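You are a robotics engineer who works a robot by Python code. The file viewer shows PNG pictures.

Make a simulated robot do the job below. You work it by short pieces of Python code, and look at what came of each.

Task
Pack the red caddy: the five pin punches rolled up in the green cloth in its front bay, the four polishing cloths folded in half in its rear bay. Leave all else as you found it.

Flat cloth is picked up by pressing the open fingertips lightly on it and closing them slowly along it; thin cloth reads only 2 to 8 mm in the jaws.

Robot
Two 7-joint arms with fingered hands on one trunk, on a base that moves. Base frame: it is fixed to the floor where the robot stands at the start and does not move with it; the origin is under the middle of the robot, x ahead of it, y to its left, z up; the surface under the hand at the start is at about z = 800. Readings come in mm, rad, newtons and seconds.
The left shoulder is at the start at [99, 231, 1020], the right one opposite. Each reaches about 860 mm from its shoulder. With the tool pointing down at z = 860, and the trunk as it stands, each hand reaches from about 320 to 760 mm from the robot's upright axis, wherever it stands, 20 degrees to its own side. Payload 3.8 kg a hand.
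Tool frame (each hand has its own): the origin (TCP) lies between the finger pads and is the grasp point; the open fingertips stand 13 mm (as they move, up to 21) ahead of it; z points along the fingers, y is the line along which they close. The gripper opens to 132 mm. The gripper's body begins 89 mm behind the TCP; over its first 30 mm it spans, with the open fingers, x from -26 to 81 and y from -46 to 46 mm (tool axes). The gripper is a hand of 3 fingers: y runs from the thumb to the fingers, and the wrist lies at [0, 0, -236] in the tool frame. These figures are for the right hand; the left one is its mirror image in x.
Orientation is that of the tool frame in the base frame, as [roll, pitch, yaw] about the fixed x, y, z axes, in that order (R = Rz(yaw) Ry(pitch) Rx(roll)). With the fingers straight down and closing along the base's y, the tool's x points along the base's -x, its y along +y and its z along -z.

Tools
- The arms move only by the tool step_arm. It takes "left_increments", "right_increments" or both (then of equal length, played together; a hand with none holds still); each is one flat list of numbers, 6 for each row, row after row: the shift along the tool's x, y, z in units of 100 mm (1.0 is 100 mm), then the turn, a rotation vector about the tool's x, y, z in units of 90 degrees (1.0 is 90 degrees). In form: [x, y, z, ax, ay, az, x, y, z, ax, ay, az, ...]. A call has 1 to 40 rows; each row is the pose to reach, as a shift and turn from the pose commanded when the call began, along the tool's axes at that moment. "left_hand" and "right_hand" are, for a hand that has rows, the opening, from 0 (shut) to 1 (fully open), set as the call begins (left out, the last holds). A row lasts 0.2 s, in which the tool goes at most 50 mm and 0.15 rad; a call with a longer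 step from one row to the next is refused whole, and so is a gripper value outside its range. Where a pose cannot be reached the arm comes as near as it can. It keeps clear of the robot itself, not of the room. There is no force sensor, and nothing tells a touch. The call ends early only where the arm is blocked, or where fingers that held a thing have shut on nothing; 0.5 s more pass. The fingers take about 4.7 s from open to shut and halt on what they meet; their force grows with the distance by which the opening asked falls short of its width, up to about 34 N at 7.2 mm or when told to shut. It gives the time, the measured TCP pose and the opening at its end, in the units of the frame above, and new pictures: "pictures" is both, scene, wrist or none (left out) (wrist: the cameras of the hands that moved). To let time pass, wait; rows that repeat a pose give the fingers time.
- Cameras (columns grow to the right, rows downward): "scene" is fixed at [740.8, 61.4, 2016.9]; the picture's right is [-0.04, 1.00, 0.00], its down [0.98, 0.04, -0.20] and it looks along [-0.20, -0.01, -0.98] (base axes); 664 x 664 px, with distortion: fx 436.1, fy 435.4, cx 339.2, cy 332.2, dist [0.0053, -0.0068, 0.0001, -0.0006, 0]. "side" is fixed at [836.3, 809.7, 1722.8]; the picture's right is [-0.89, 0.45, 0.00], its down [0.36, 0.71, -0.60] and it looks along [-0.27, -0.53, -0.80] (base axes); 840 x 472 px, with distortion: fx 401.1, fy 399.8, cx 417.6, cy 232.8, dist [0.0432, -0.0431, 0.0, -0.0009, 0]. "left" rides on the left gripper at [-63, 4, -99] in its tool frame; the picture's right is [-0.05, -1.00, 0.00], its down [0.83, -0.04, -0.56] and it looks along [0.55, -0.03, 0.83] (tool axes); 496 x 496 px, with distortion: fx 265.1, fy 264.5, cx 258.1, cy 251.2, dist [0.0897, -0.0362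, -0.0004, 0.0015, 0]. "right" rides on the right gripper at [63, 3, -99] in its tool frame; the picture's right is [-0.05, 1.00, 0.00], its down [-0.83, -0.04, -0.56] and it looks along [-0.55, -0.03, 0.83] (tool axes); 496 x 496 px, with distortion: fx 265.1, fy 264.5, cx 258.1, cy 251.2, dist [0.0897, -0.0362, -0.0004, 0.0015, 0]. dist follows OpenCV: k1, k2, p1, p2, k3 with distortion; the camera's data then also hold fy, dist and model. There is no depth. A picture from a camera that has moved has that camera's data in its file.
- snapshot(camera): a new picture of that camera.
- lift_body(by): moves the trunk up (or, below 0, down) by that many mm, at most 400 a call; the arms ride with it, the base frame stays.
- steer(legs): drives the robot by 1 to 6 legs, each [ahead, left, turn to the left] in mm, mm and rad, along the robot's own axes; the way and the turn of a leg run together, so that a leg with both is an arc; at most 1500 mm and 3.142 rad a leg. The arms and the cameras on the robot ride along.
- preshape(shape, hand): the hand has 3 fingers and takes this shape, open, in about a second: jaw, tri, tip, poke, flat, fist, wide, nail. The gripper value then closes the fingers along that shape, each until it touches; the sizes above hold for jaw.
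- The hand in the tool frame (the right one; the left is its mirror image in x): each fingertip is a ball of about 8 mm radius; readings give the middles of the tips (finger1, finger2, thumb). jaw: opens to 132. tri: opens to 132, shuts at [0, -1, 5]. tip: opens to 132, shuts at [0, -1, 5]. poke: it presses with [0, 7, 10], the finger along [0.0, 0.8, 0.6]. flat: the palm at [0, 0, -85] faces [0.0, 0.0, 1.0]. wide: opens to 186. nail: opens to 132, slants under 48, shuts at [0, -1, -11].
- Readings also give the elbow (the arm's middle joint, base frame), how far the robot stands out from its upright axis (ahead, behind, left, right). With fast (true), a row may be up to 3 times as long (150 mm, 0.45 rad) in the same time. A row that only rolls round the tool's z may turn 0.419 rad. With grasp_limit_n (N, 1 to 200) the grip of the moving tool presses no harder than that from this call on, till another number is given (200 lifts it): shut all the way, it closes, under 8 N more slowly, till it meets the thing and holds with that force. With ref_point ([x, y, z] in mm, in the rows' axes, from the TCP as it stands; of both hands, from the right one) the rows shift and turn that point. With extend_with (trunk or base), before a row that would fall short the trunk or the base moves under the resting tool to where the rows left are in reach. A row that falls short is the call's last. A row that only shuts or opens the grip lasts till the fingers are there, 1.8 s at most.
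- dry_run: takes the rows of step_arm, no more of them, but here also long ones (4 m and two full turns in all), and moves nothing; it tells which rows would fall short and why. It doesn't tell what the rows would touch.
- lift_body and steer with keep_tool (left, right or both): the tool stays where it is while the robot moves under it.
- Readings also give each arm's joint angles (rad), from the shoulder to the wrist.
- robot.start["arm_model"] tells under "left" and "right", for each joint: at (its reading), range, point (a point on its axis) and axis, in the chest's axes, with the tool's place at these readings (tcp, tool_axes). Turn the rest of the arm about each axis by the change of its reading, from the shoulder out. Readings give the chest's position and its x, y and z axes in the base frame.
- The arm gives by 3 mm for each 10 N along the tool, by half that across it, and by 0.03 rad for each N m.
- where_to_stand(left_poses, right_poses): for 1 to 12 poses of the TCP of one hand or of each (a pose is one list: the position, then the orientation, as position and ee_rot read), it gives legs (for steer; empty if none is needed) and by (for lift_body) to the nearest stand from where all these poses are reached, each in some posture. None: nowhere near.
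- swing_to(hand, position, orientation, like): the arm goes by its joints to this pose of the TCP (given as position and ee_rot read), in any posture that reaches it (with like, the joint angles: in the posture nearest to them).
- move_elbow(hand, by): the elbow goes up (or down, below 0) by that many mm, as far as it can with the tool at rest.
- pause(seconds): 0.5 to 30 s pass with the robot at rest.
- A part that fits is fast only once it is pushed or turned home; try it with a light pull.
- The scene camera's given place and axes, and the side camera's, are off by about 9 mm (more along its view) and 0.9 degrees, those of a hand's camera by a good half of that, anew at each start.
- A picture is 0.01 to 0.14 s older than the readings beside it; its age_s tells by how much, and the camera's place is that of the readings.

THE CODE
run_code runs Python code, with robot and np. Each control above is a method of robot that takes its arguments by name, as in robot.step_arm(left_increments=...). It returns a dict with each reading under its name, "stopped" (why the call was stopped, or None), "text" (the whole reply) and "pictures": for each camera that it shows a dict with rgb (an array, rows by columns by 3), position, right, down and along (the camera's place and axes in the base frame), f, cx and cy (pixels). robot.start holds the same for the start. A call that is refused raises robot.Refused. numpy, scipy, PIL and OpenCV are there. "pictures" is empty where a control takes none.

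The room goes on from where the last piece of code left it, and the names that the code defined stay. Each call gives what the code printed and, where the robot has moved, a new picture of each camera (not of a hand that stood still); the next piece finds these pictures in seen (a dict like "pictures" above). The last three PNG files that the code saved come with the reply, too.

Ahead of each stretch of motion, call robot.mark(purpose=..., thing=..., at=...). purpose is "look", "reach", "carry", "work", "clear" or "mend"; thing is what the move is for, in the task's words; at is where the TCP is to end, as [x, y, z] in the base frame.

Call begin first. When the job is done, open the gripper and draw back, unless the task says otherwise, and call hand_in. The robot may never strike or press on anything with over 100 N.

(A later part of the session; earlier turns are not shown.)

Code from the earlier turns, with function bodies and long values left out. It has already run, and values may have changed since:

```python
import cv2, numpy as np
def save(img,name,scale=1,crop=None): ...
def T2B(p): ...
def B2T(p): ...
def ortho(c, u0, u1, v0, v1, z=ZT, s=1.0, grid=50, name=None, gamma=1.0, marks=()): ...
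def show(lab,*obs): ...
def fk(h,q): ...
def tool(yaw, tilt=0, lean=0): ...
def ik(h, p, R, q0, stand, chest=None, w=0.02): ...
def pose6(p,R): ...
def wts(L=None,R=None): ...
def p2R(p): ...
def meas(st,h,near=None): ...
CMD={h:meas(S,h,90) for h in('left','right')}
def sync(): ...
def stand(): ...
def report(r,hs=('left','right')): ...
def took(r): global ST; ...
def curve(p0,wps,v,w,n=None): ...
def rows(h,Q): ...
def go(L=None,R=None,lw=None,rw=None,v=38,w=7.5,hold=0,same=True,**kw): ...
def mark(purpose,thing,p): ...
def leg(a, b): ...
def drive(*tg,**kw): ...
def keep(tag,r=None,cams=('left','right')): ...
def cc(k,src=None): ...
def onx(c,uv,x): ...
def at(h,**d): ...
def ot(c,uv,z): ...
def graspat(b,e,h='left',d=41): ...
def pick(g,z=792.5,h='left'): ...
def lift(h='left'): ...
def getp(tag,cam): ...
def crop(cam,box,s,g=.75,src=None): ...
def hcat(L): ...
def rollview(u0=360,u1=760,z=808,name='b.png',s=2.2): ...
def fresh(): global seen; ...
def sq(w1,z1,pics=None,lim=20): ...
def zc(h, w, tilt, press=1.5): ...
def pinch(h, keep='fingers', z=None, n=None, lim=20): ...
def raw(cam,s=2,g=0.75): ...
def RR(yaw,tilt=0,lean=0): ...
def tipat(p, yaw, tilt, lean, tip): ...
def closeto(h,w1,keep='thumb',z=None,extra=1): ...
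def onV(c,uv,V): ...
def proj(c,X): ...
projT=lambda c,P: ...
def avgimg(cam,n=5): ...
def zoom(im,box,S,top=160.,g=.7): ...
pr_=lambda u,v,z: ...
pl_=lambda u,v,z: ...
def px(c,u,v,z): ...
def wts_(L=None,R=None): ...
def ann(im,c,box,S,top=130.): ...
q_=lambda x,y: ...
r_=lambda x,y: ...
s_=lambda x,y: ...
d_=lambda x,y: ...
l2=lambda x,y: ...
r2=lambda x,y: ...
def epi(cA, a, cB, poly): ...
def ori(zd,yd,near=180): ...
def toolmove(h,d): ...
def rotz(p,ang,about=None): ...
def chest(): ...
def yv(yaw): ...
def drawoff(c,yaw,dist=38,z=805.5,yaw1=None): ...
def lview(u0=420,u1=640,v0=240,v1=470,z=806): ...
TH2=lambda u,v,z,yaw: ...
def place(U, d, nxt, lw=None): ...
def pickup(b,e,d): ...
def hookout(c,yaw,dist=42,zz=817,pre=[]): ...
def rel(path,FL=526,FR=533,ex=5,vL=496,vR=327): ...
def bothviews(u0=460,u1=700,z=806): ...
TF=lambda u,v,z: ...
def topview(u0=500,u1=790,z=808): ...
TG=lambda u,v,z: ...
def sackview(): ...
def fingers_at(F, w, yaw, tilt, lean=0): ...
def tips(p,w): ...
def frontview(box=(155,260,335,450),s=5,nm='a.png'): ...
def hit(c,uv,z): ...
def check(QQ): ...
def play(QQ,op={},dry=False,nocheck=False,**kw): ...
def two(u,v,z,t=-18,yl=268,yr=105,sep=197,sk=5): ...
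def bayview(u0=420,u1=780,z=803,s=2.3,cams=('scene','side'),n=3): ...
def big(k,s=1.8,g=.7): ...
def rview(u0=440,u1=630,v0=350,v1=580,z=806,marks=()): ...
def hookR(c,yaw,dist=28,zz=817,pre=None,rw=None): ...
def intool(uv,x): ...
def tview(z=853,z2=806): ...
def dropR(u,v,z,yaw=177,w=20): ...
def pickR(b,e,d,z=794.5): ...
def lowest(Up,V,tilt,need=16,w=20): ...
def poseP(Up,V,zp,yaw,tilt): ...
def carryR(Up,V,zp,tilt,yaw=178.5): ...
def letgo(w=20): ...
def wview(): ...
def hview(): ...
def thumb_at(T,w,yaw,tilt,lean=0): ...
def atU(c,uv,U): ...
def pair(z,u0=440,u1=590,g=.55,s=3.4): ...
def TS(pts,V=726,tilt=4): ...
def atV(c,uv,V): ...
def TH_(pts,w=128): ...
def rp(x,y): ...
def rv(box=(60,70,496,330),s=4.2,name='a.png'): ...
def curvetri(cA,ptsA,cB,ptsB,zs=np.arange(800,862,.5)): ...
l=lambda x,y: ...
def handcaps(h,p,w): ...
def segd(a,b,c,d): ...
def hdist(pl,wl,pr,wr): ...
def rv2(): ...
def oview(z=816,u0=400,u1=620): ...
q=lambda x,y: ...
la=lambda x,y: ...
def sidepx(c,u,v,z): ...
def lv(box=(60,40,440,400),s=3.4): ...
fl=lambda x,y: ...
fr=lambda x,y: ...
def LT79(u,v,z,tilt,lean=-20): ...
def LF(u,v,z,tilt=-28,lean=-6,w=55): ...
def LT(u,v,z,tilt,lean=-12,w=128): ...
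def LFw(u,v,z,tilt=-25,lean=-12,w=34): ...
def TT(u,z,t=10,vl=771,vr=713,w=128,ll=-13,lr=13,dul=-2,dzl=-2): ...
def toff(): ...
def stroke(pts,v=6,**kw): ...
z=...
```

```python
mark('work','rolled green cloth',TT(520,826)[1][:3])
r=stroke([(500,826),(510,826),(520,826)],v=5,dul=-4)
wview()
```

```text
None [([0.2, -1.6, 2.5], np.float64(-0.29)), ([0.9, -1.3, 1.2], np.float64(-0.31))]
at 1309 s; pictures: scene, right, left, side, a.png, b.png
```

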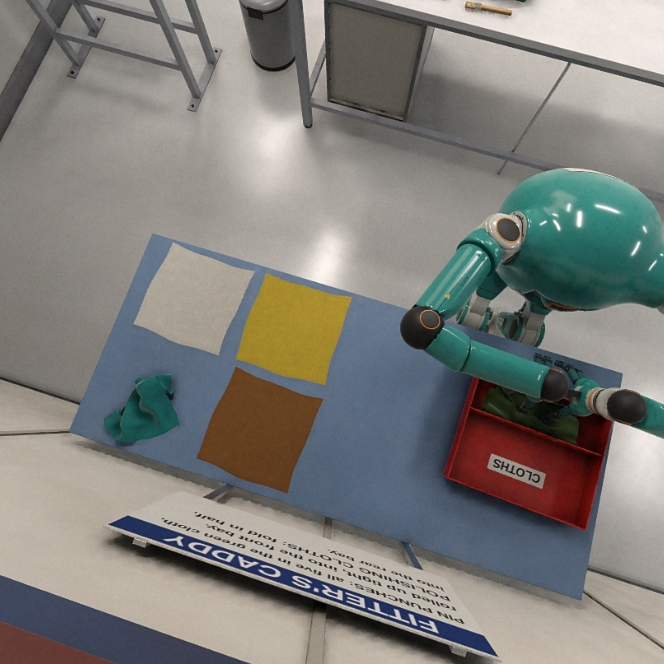

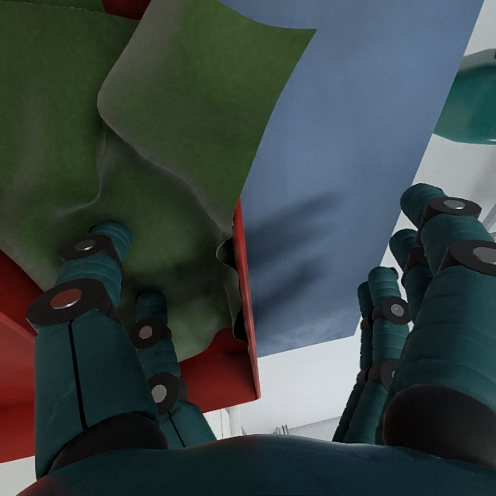

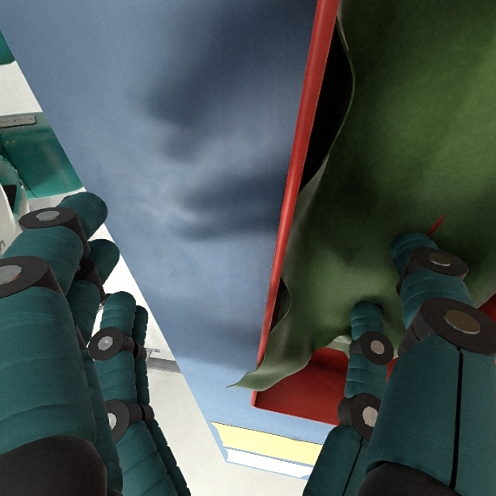

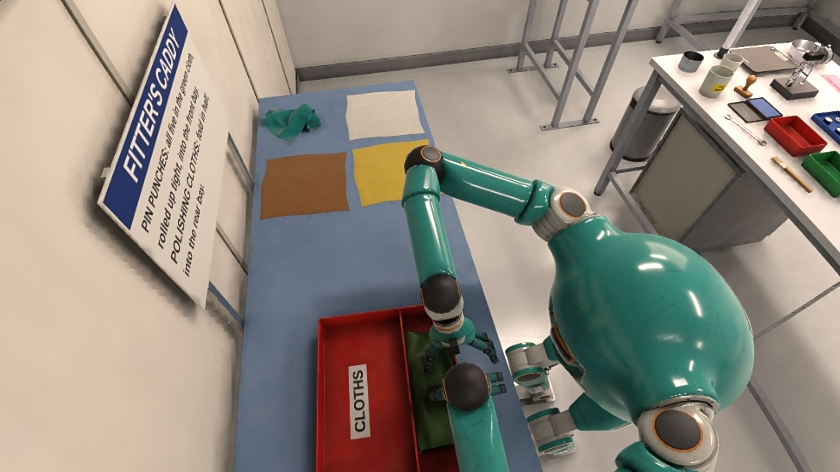

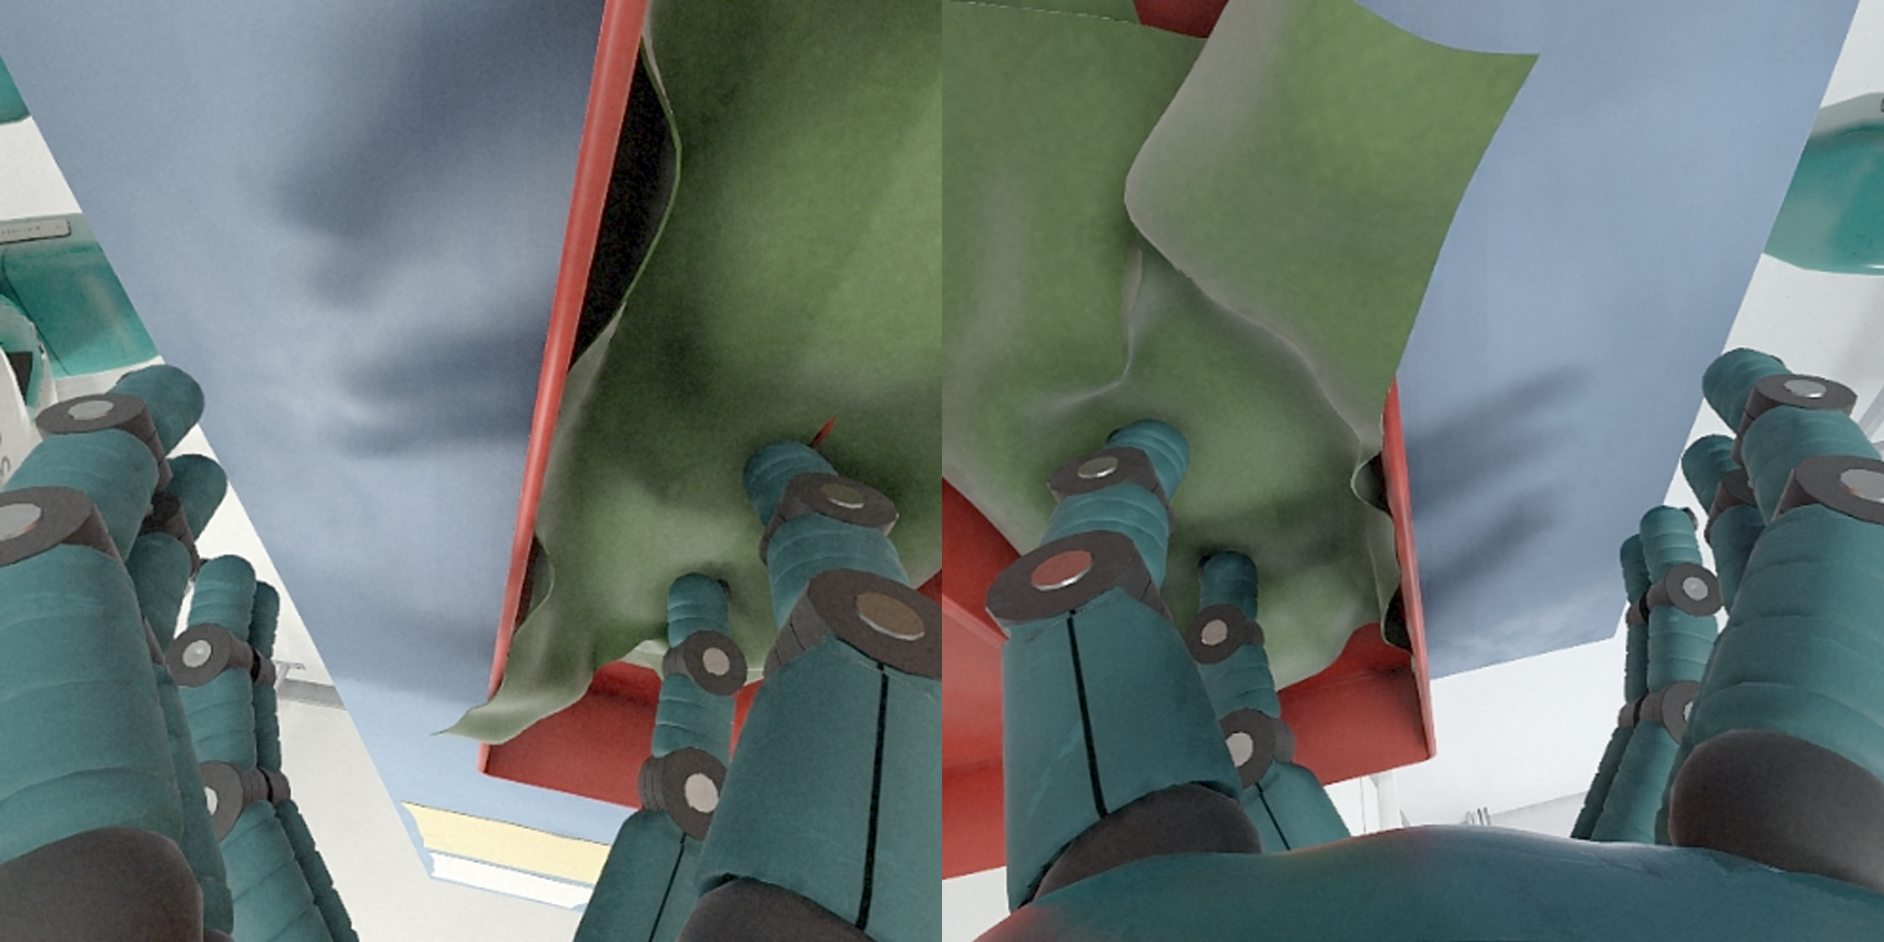

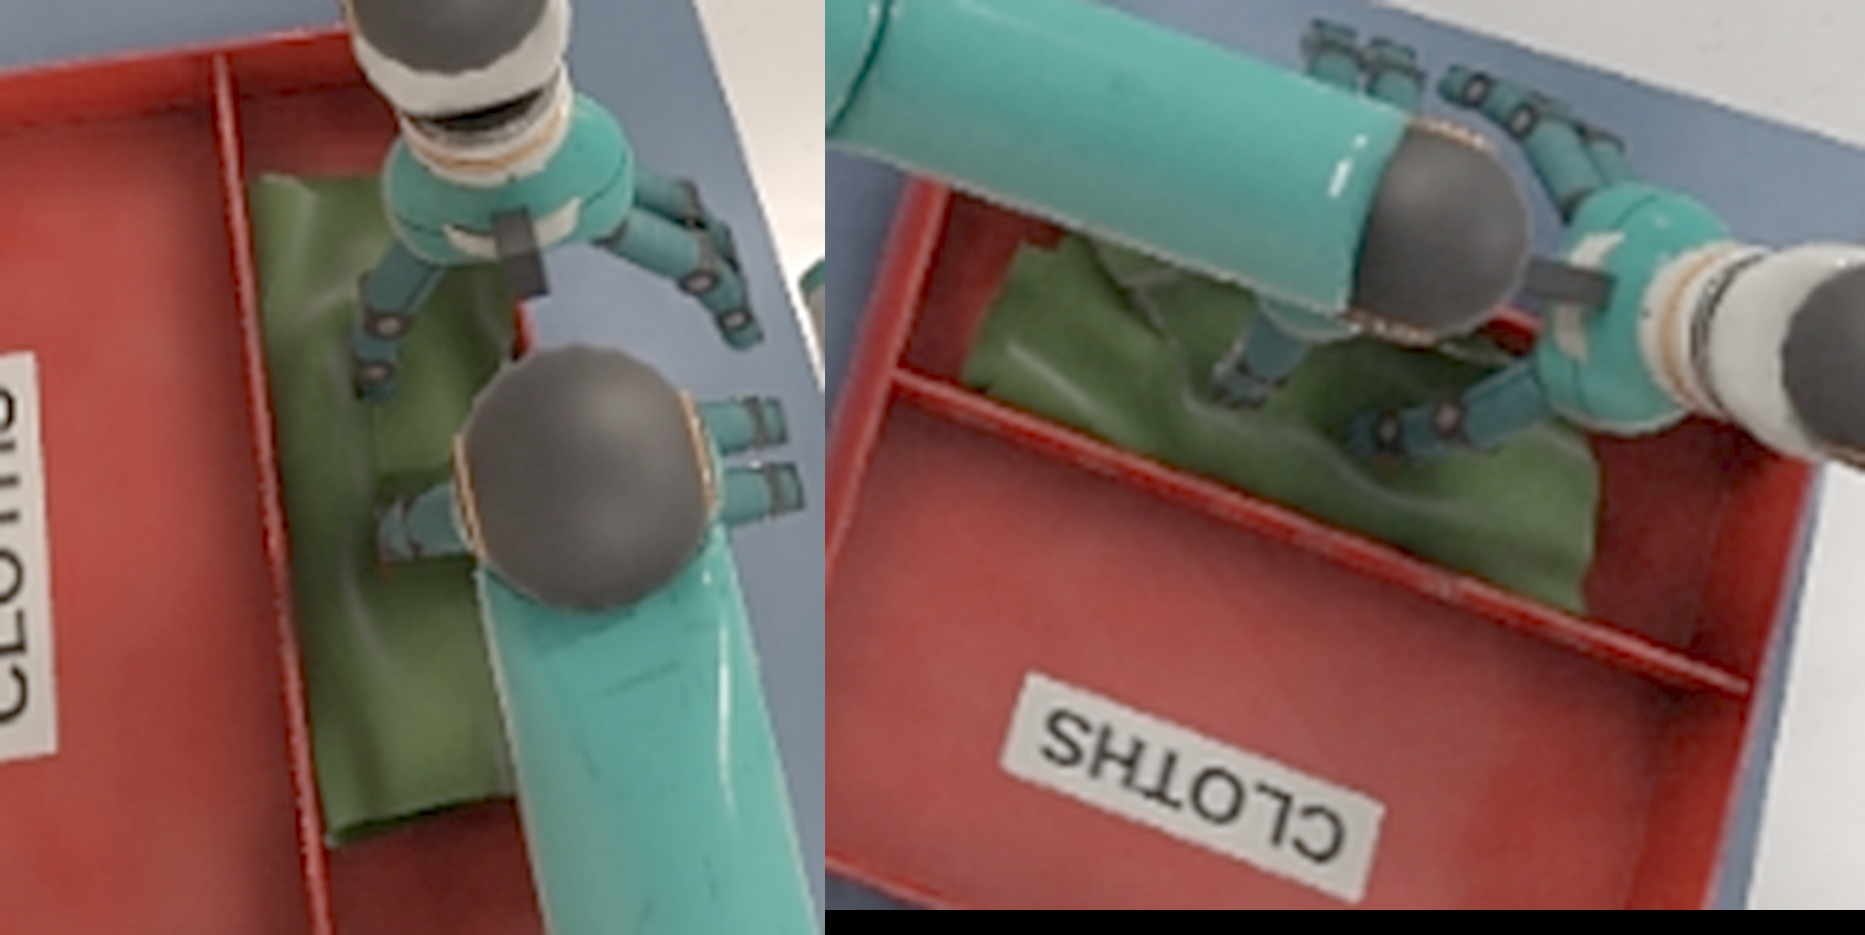

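```python
r=stroke([(528,826),(538,826)],v=4,dul=-4)
wview()
```

```text
None [([-0.3, -1.2, 2.8], np.float64(-0.38)), ([-0.5, 0.2, 1.7], np.float64(-0.28))]
at 1311 s; pictures: scene, right, left, side, a.png, b.png
```

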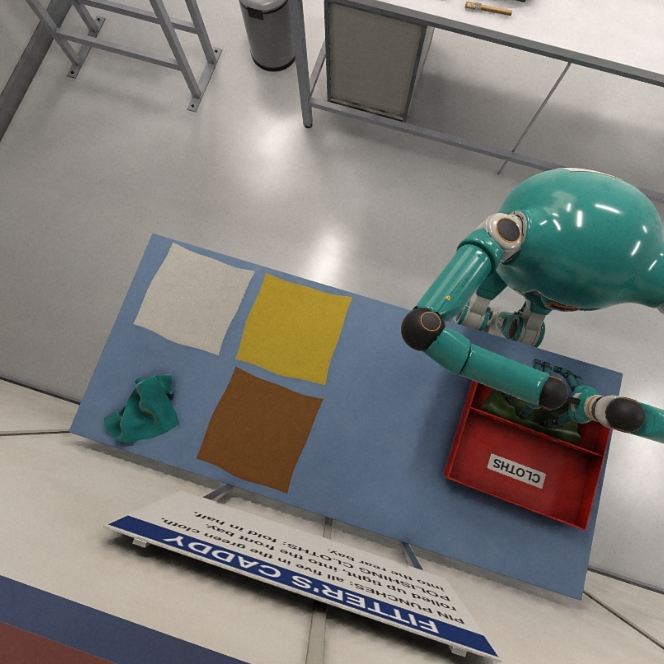

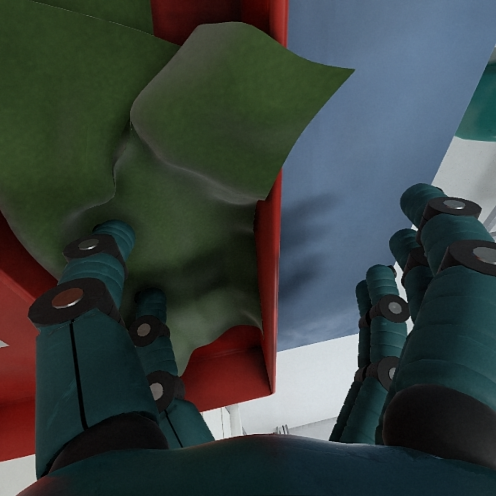

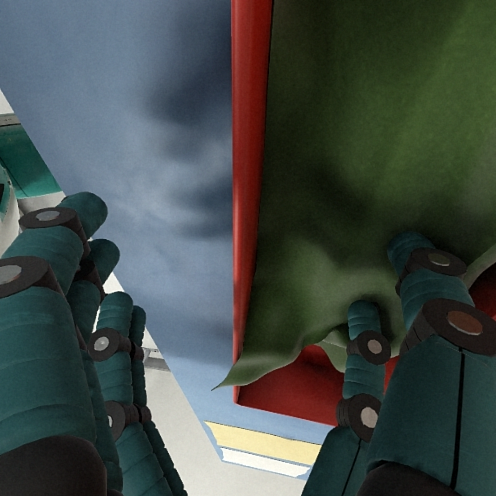

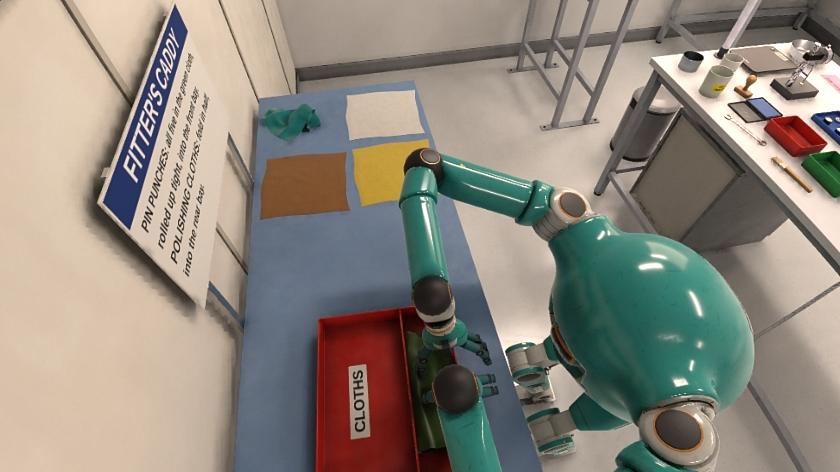

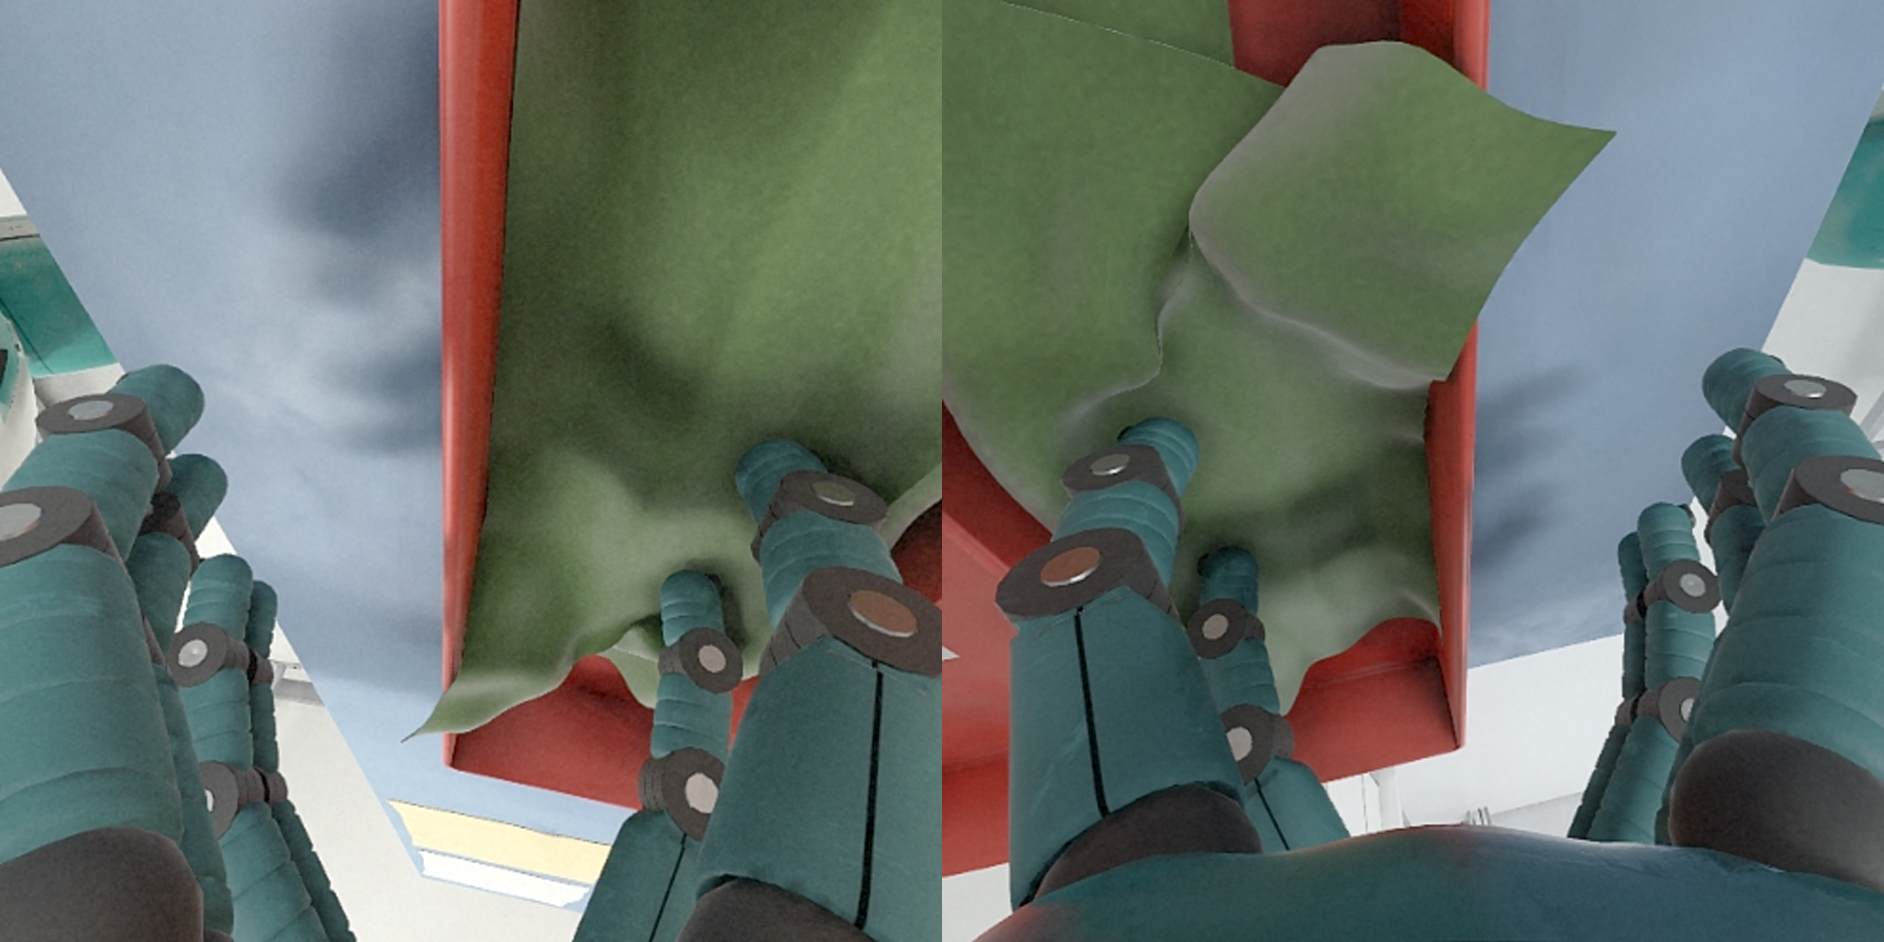

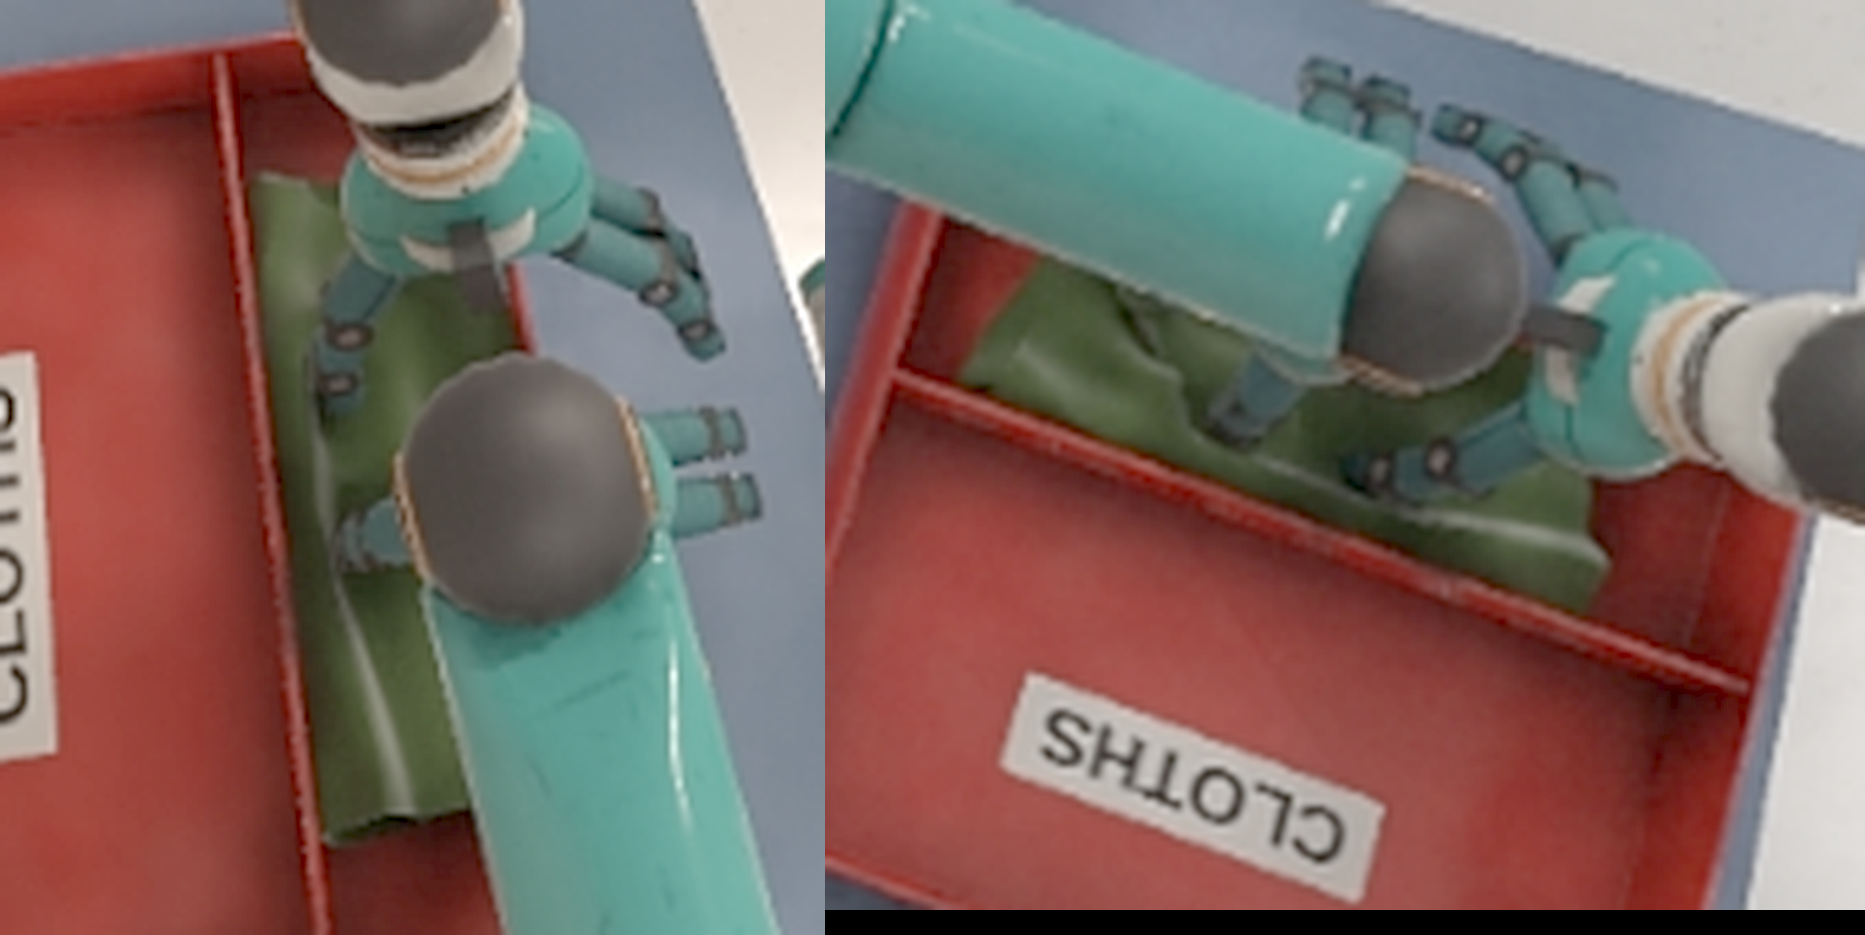

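```python
r=stroke([(545,826.5)],v=3,dul=-4)
mark('clear','rolled green cloth',(470,660,930))
a1,b1=TT(542,845,dul=-4); a2,b2=TT(536,880,vl=785,vr=700,dul=-4); a3,b3=TT(530,895,vl=835,vr=650,dul=-4,ll=-10,lr=10)
r=go(L=[a1,a2,a3],R=[b1,b2,b3],v=22)
wview()
```

```text
None [([-1.0, -1.0, 2.5], np.float64(-0.4)), ([-0.9, 0.0, 2.4], np.float64(-0.35))]
t 1314.8 stopped None
  left [456.4 838.1 909.6 177.2  10.2 -10.1] off [ 0.7 -1.3  0.9  0.2  0.2 -0.1] w 127.4 tips [[-12.0, 71.7, 5.9], [11.8, 72.6, 4.6], [0.2, -72.7, 4.4]]
  right [461.4 651.9 911.7 177.   10.1  10.3] off [ 1.5 -1.1 -0.3  0.   0.1  0.3] w 127.4 tips [[11.4, 72.0, 4.9], [-12.1, 72.3, 4.9], [0.3, -73.9, 3.6]]
at 1315 s; pictures: scene, right, left, side, a.png, b.png
```

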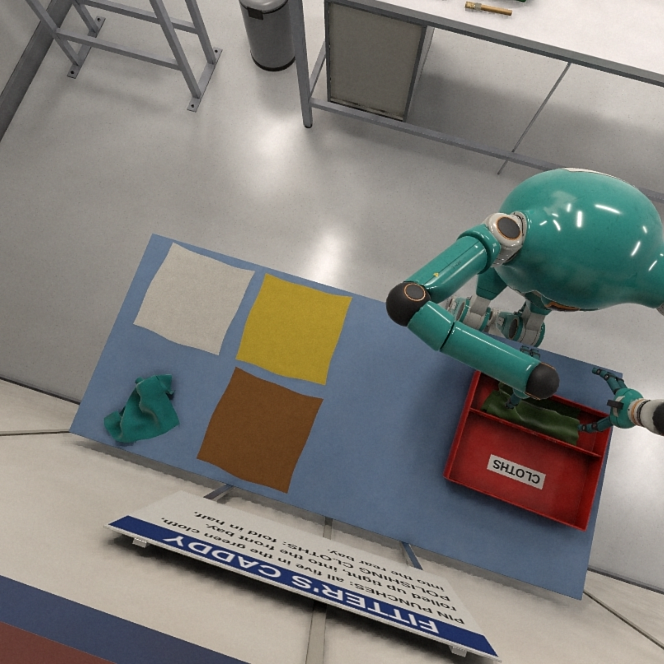

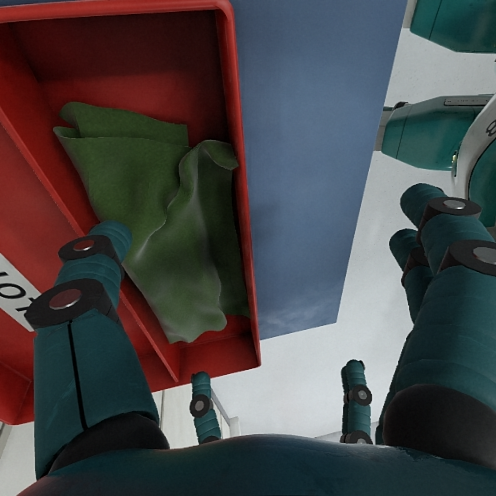

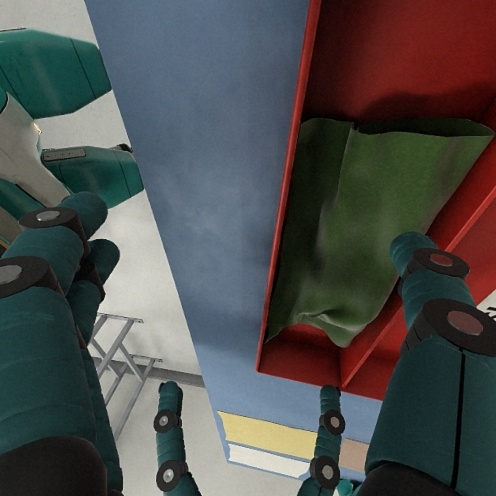

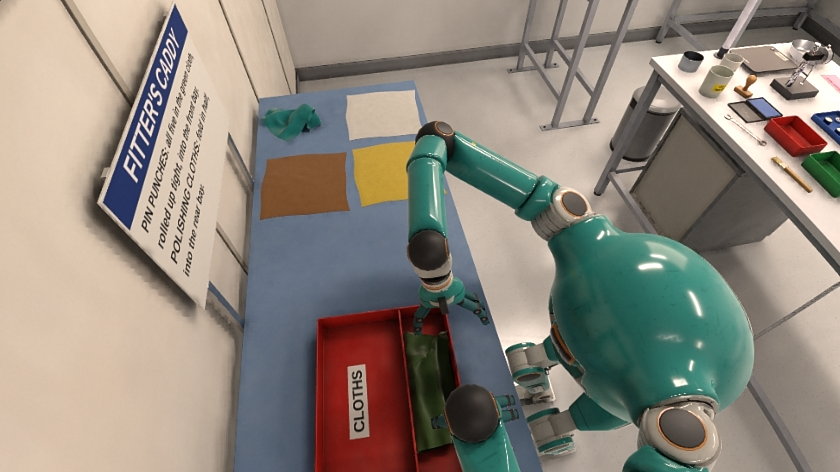

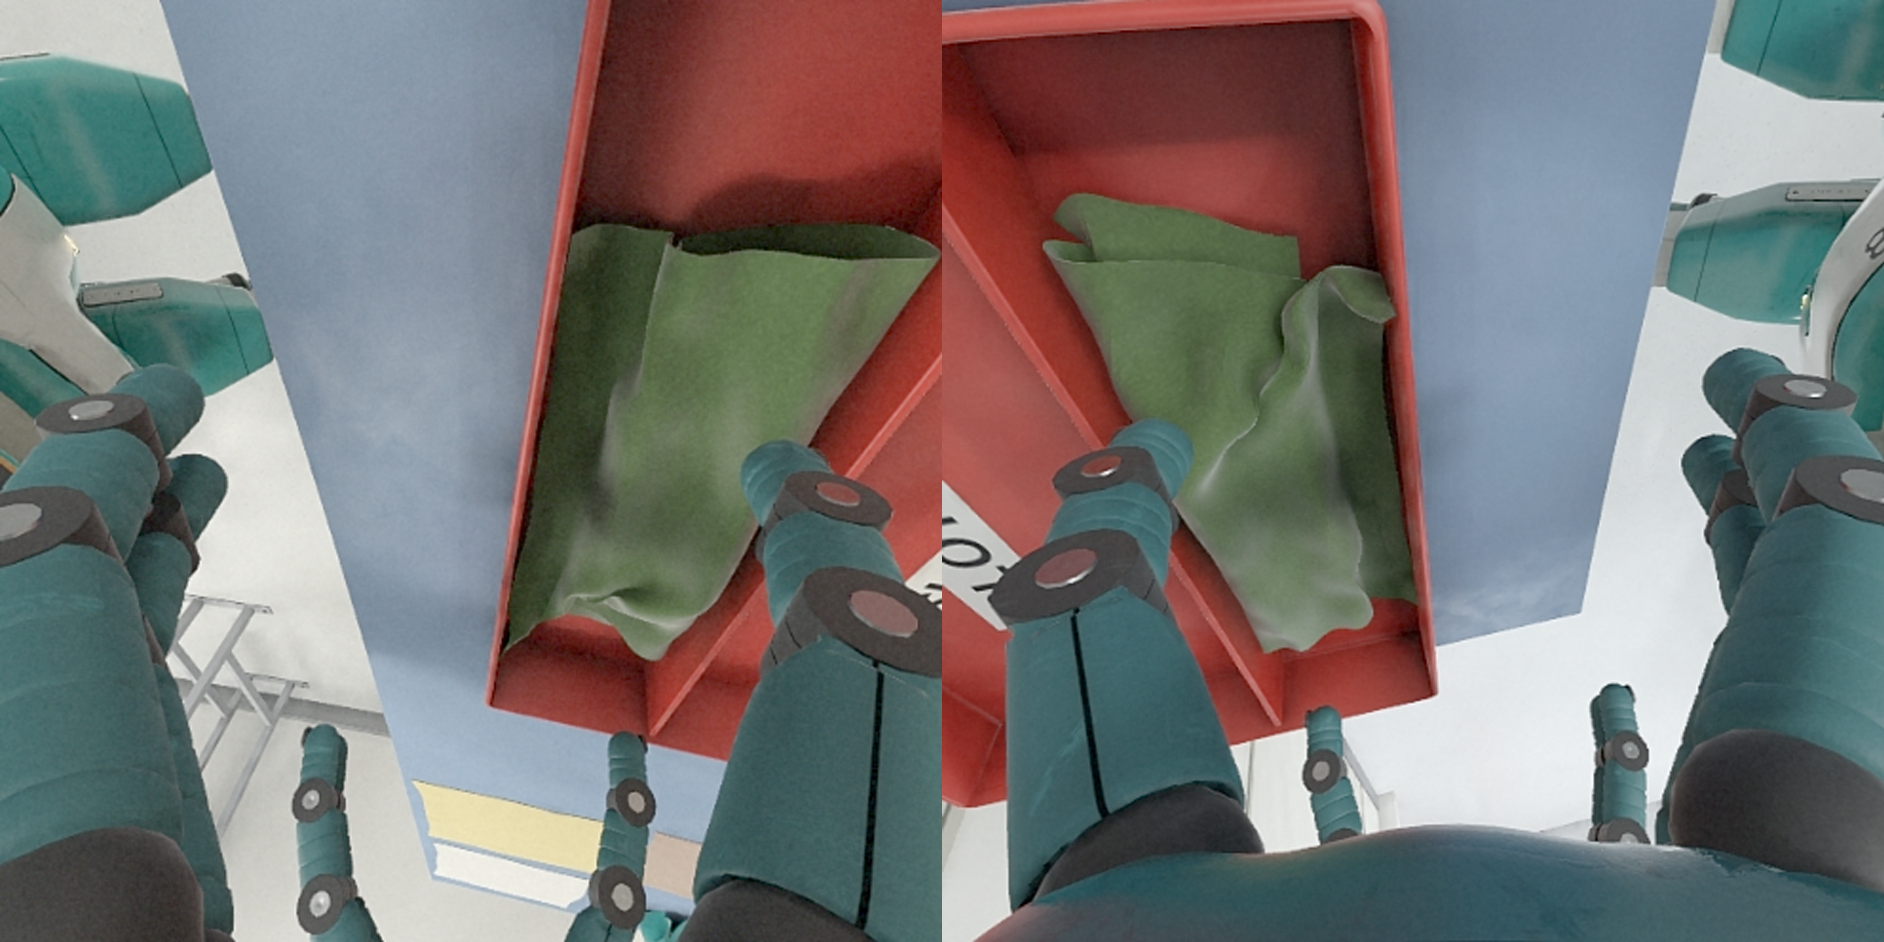

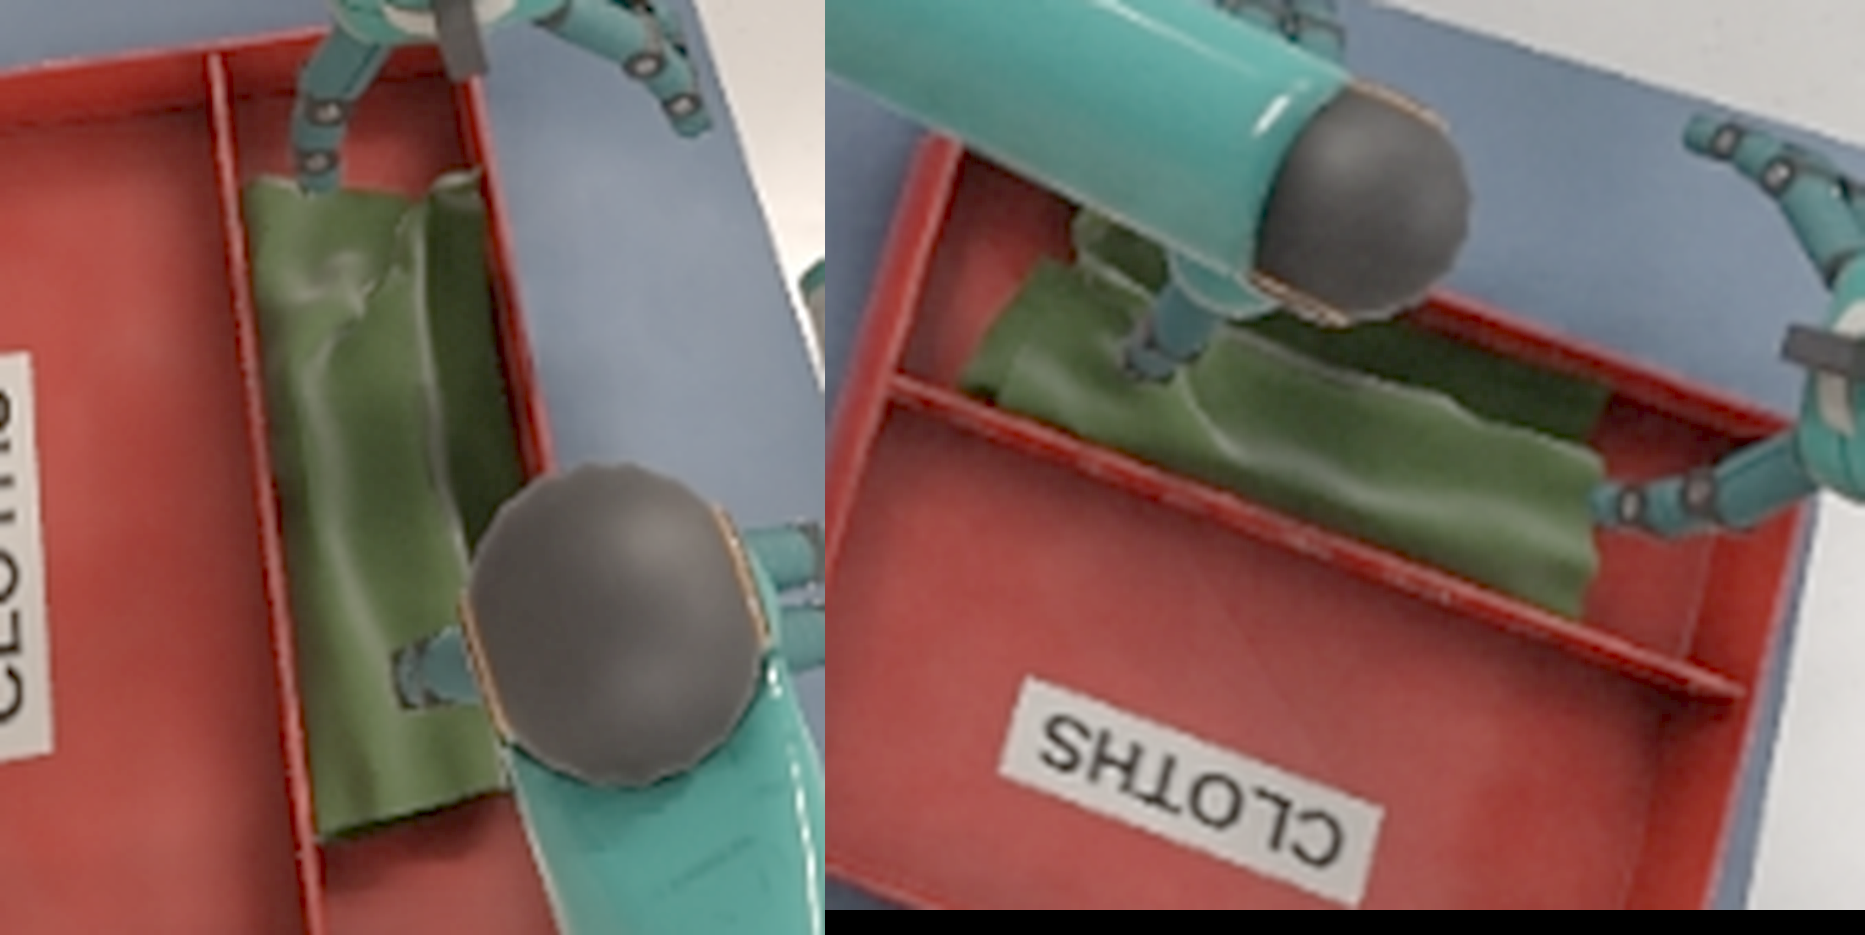

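```python
oview(820,440,620)
L8=avgimg('left',6).astype(np.uint8); R8=avgimg('right',6).astype(np.uint8); src={'left':{'rgb':L8},'right':{'rgb':R8}}
save(hcat([crop('left',(250,90,496,370),3.9,g=.5,src=src),crop('right',(30,85,270,365),3.9,g=.5,src=src)]),'a.png')
```

```text
at 1315 s; pictures: b.png, a.png
```

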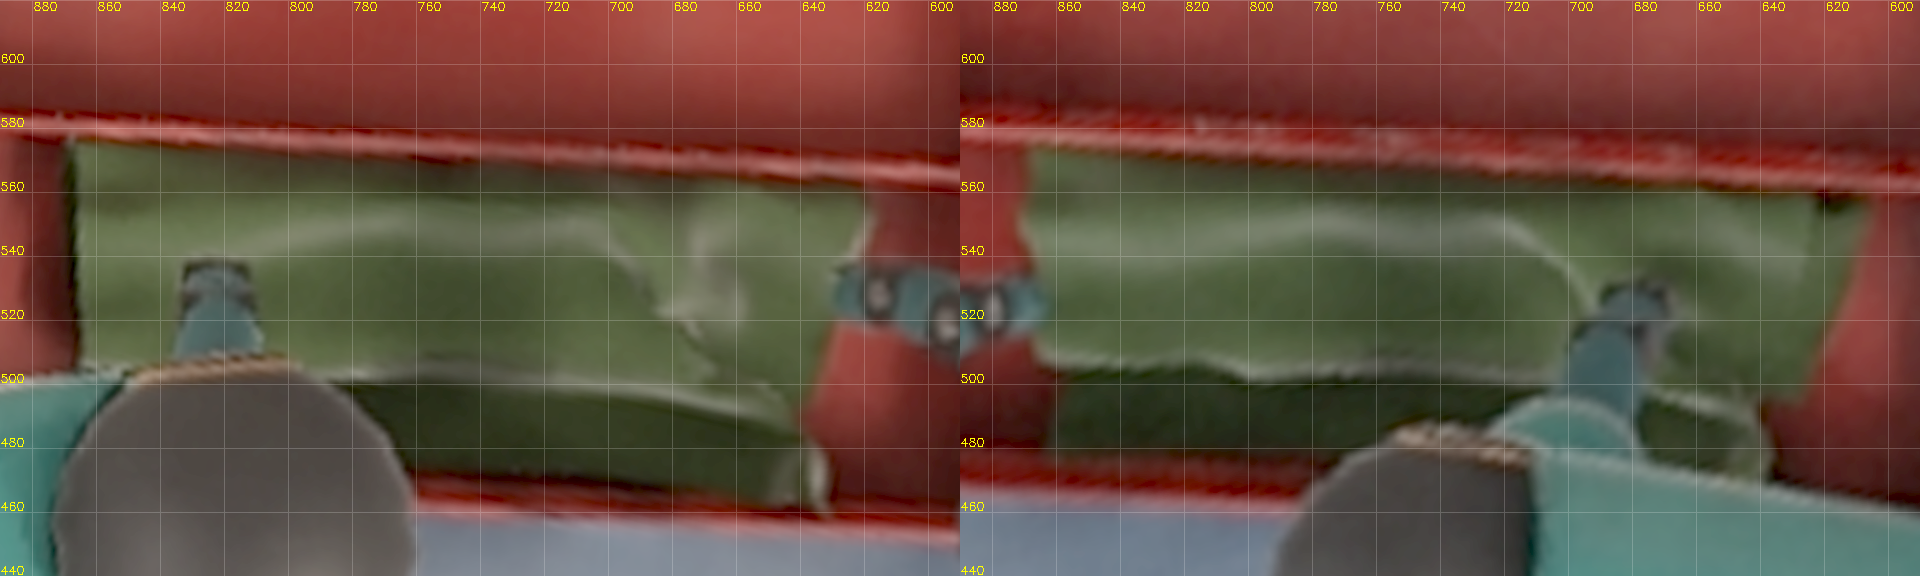

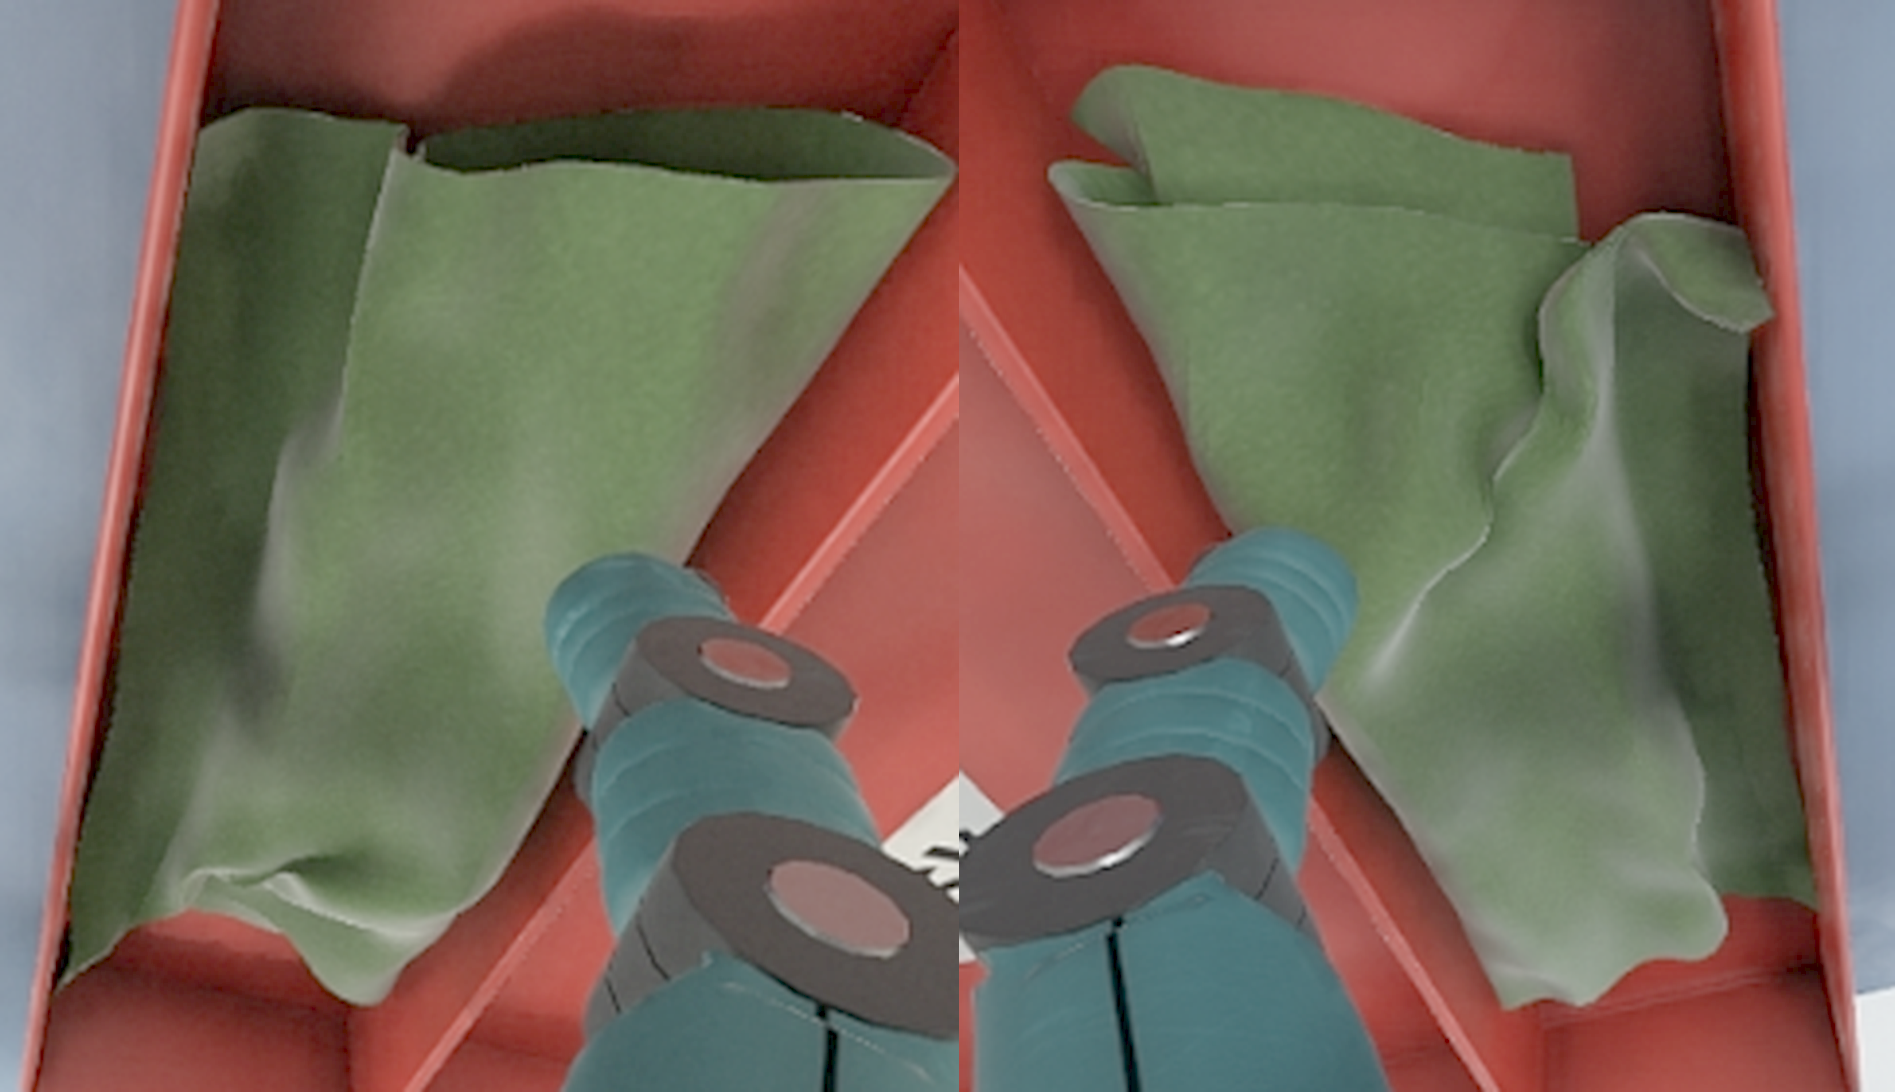

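```python
kw=dict(dul=-4,vl=769,vr=711)
a1,b1=TT(514,880,vl=790,vr=690,dul=-4); a2,b2=TT(511,858,**kw); a3,b3=TT(511,840,**kw)
mark('reach','rolled green cloth',b3[:3])
r=go(L=[a1,a2,a3],R=[b1,b2,b3],v=20,quiet=True); print(toff())
for z in (836,832,828,825):
    o=toff()
    if o[0][0][2]>1.8 or o[1][0][2]>1.0: break
    r=stroke([(511,z)],v=4,**kw)
print(tips(CMD['right'],128)[1])
wview()
```

```text
[([0.3, -1.6, -0.4], np.float64(0.26)), ([0.7, -0.8, -0.6], np.float64(-0.05))]
None [([0.4, -1.5, 0.0], np.float64(0.26)), ([1.4, -0.9, -0.3], np.float64(-0.05))]
None [([0.1, -1.4, 0.4], np.float64(0.26)), ([1.3, -0.7, -0.5], np.float64(-0.05))]
None [([0.4, -1.4, 0.8], np.float64(0.14)), ([1.5, -0.7, -0.1], np.float64(-0.05))]
None [([0.5, -1.9, 3.0], np.float64(-0.31)), ([1.1, -0.4, 2.1], np.float64(-0.62))]
[511. 711. 825.]
at 1325 s; pictures: scene, right, left, side, a.png, b.png
```

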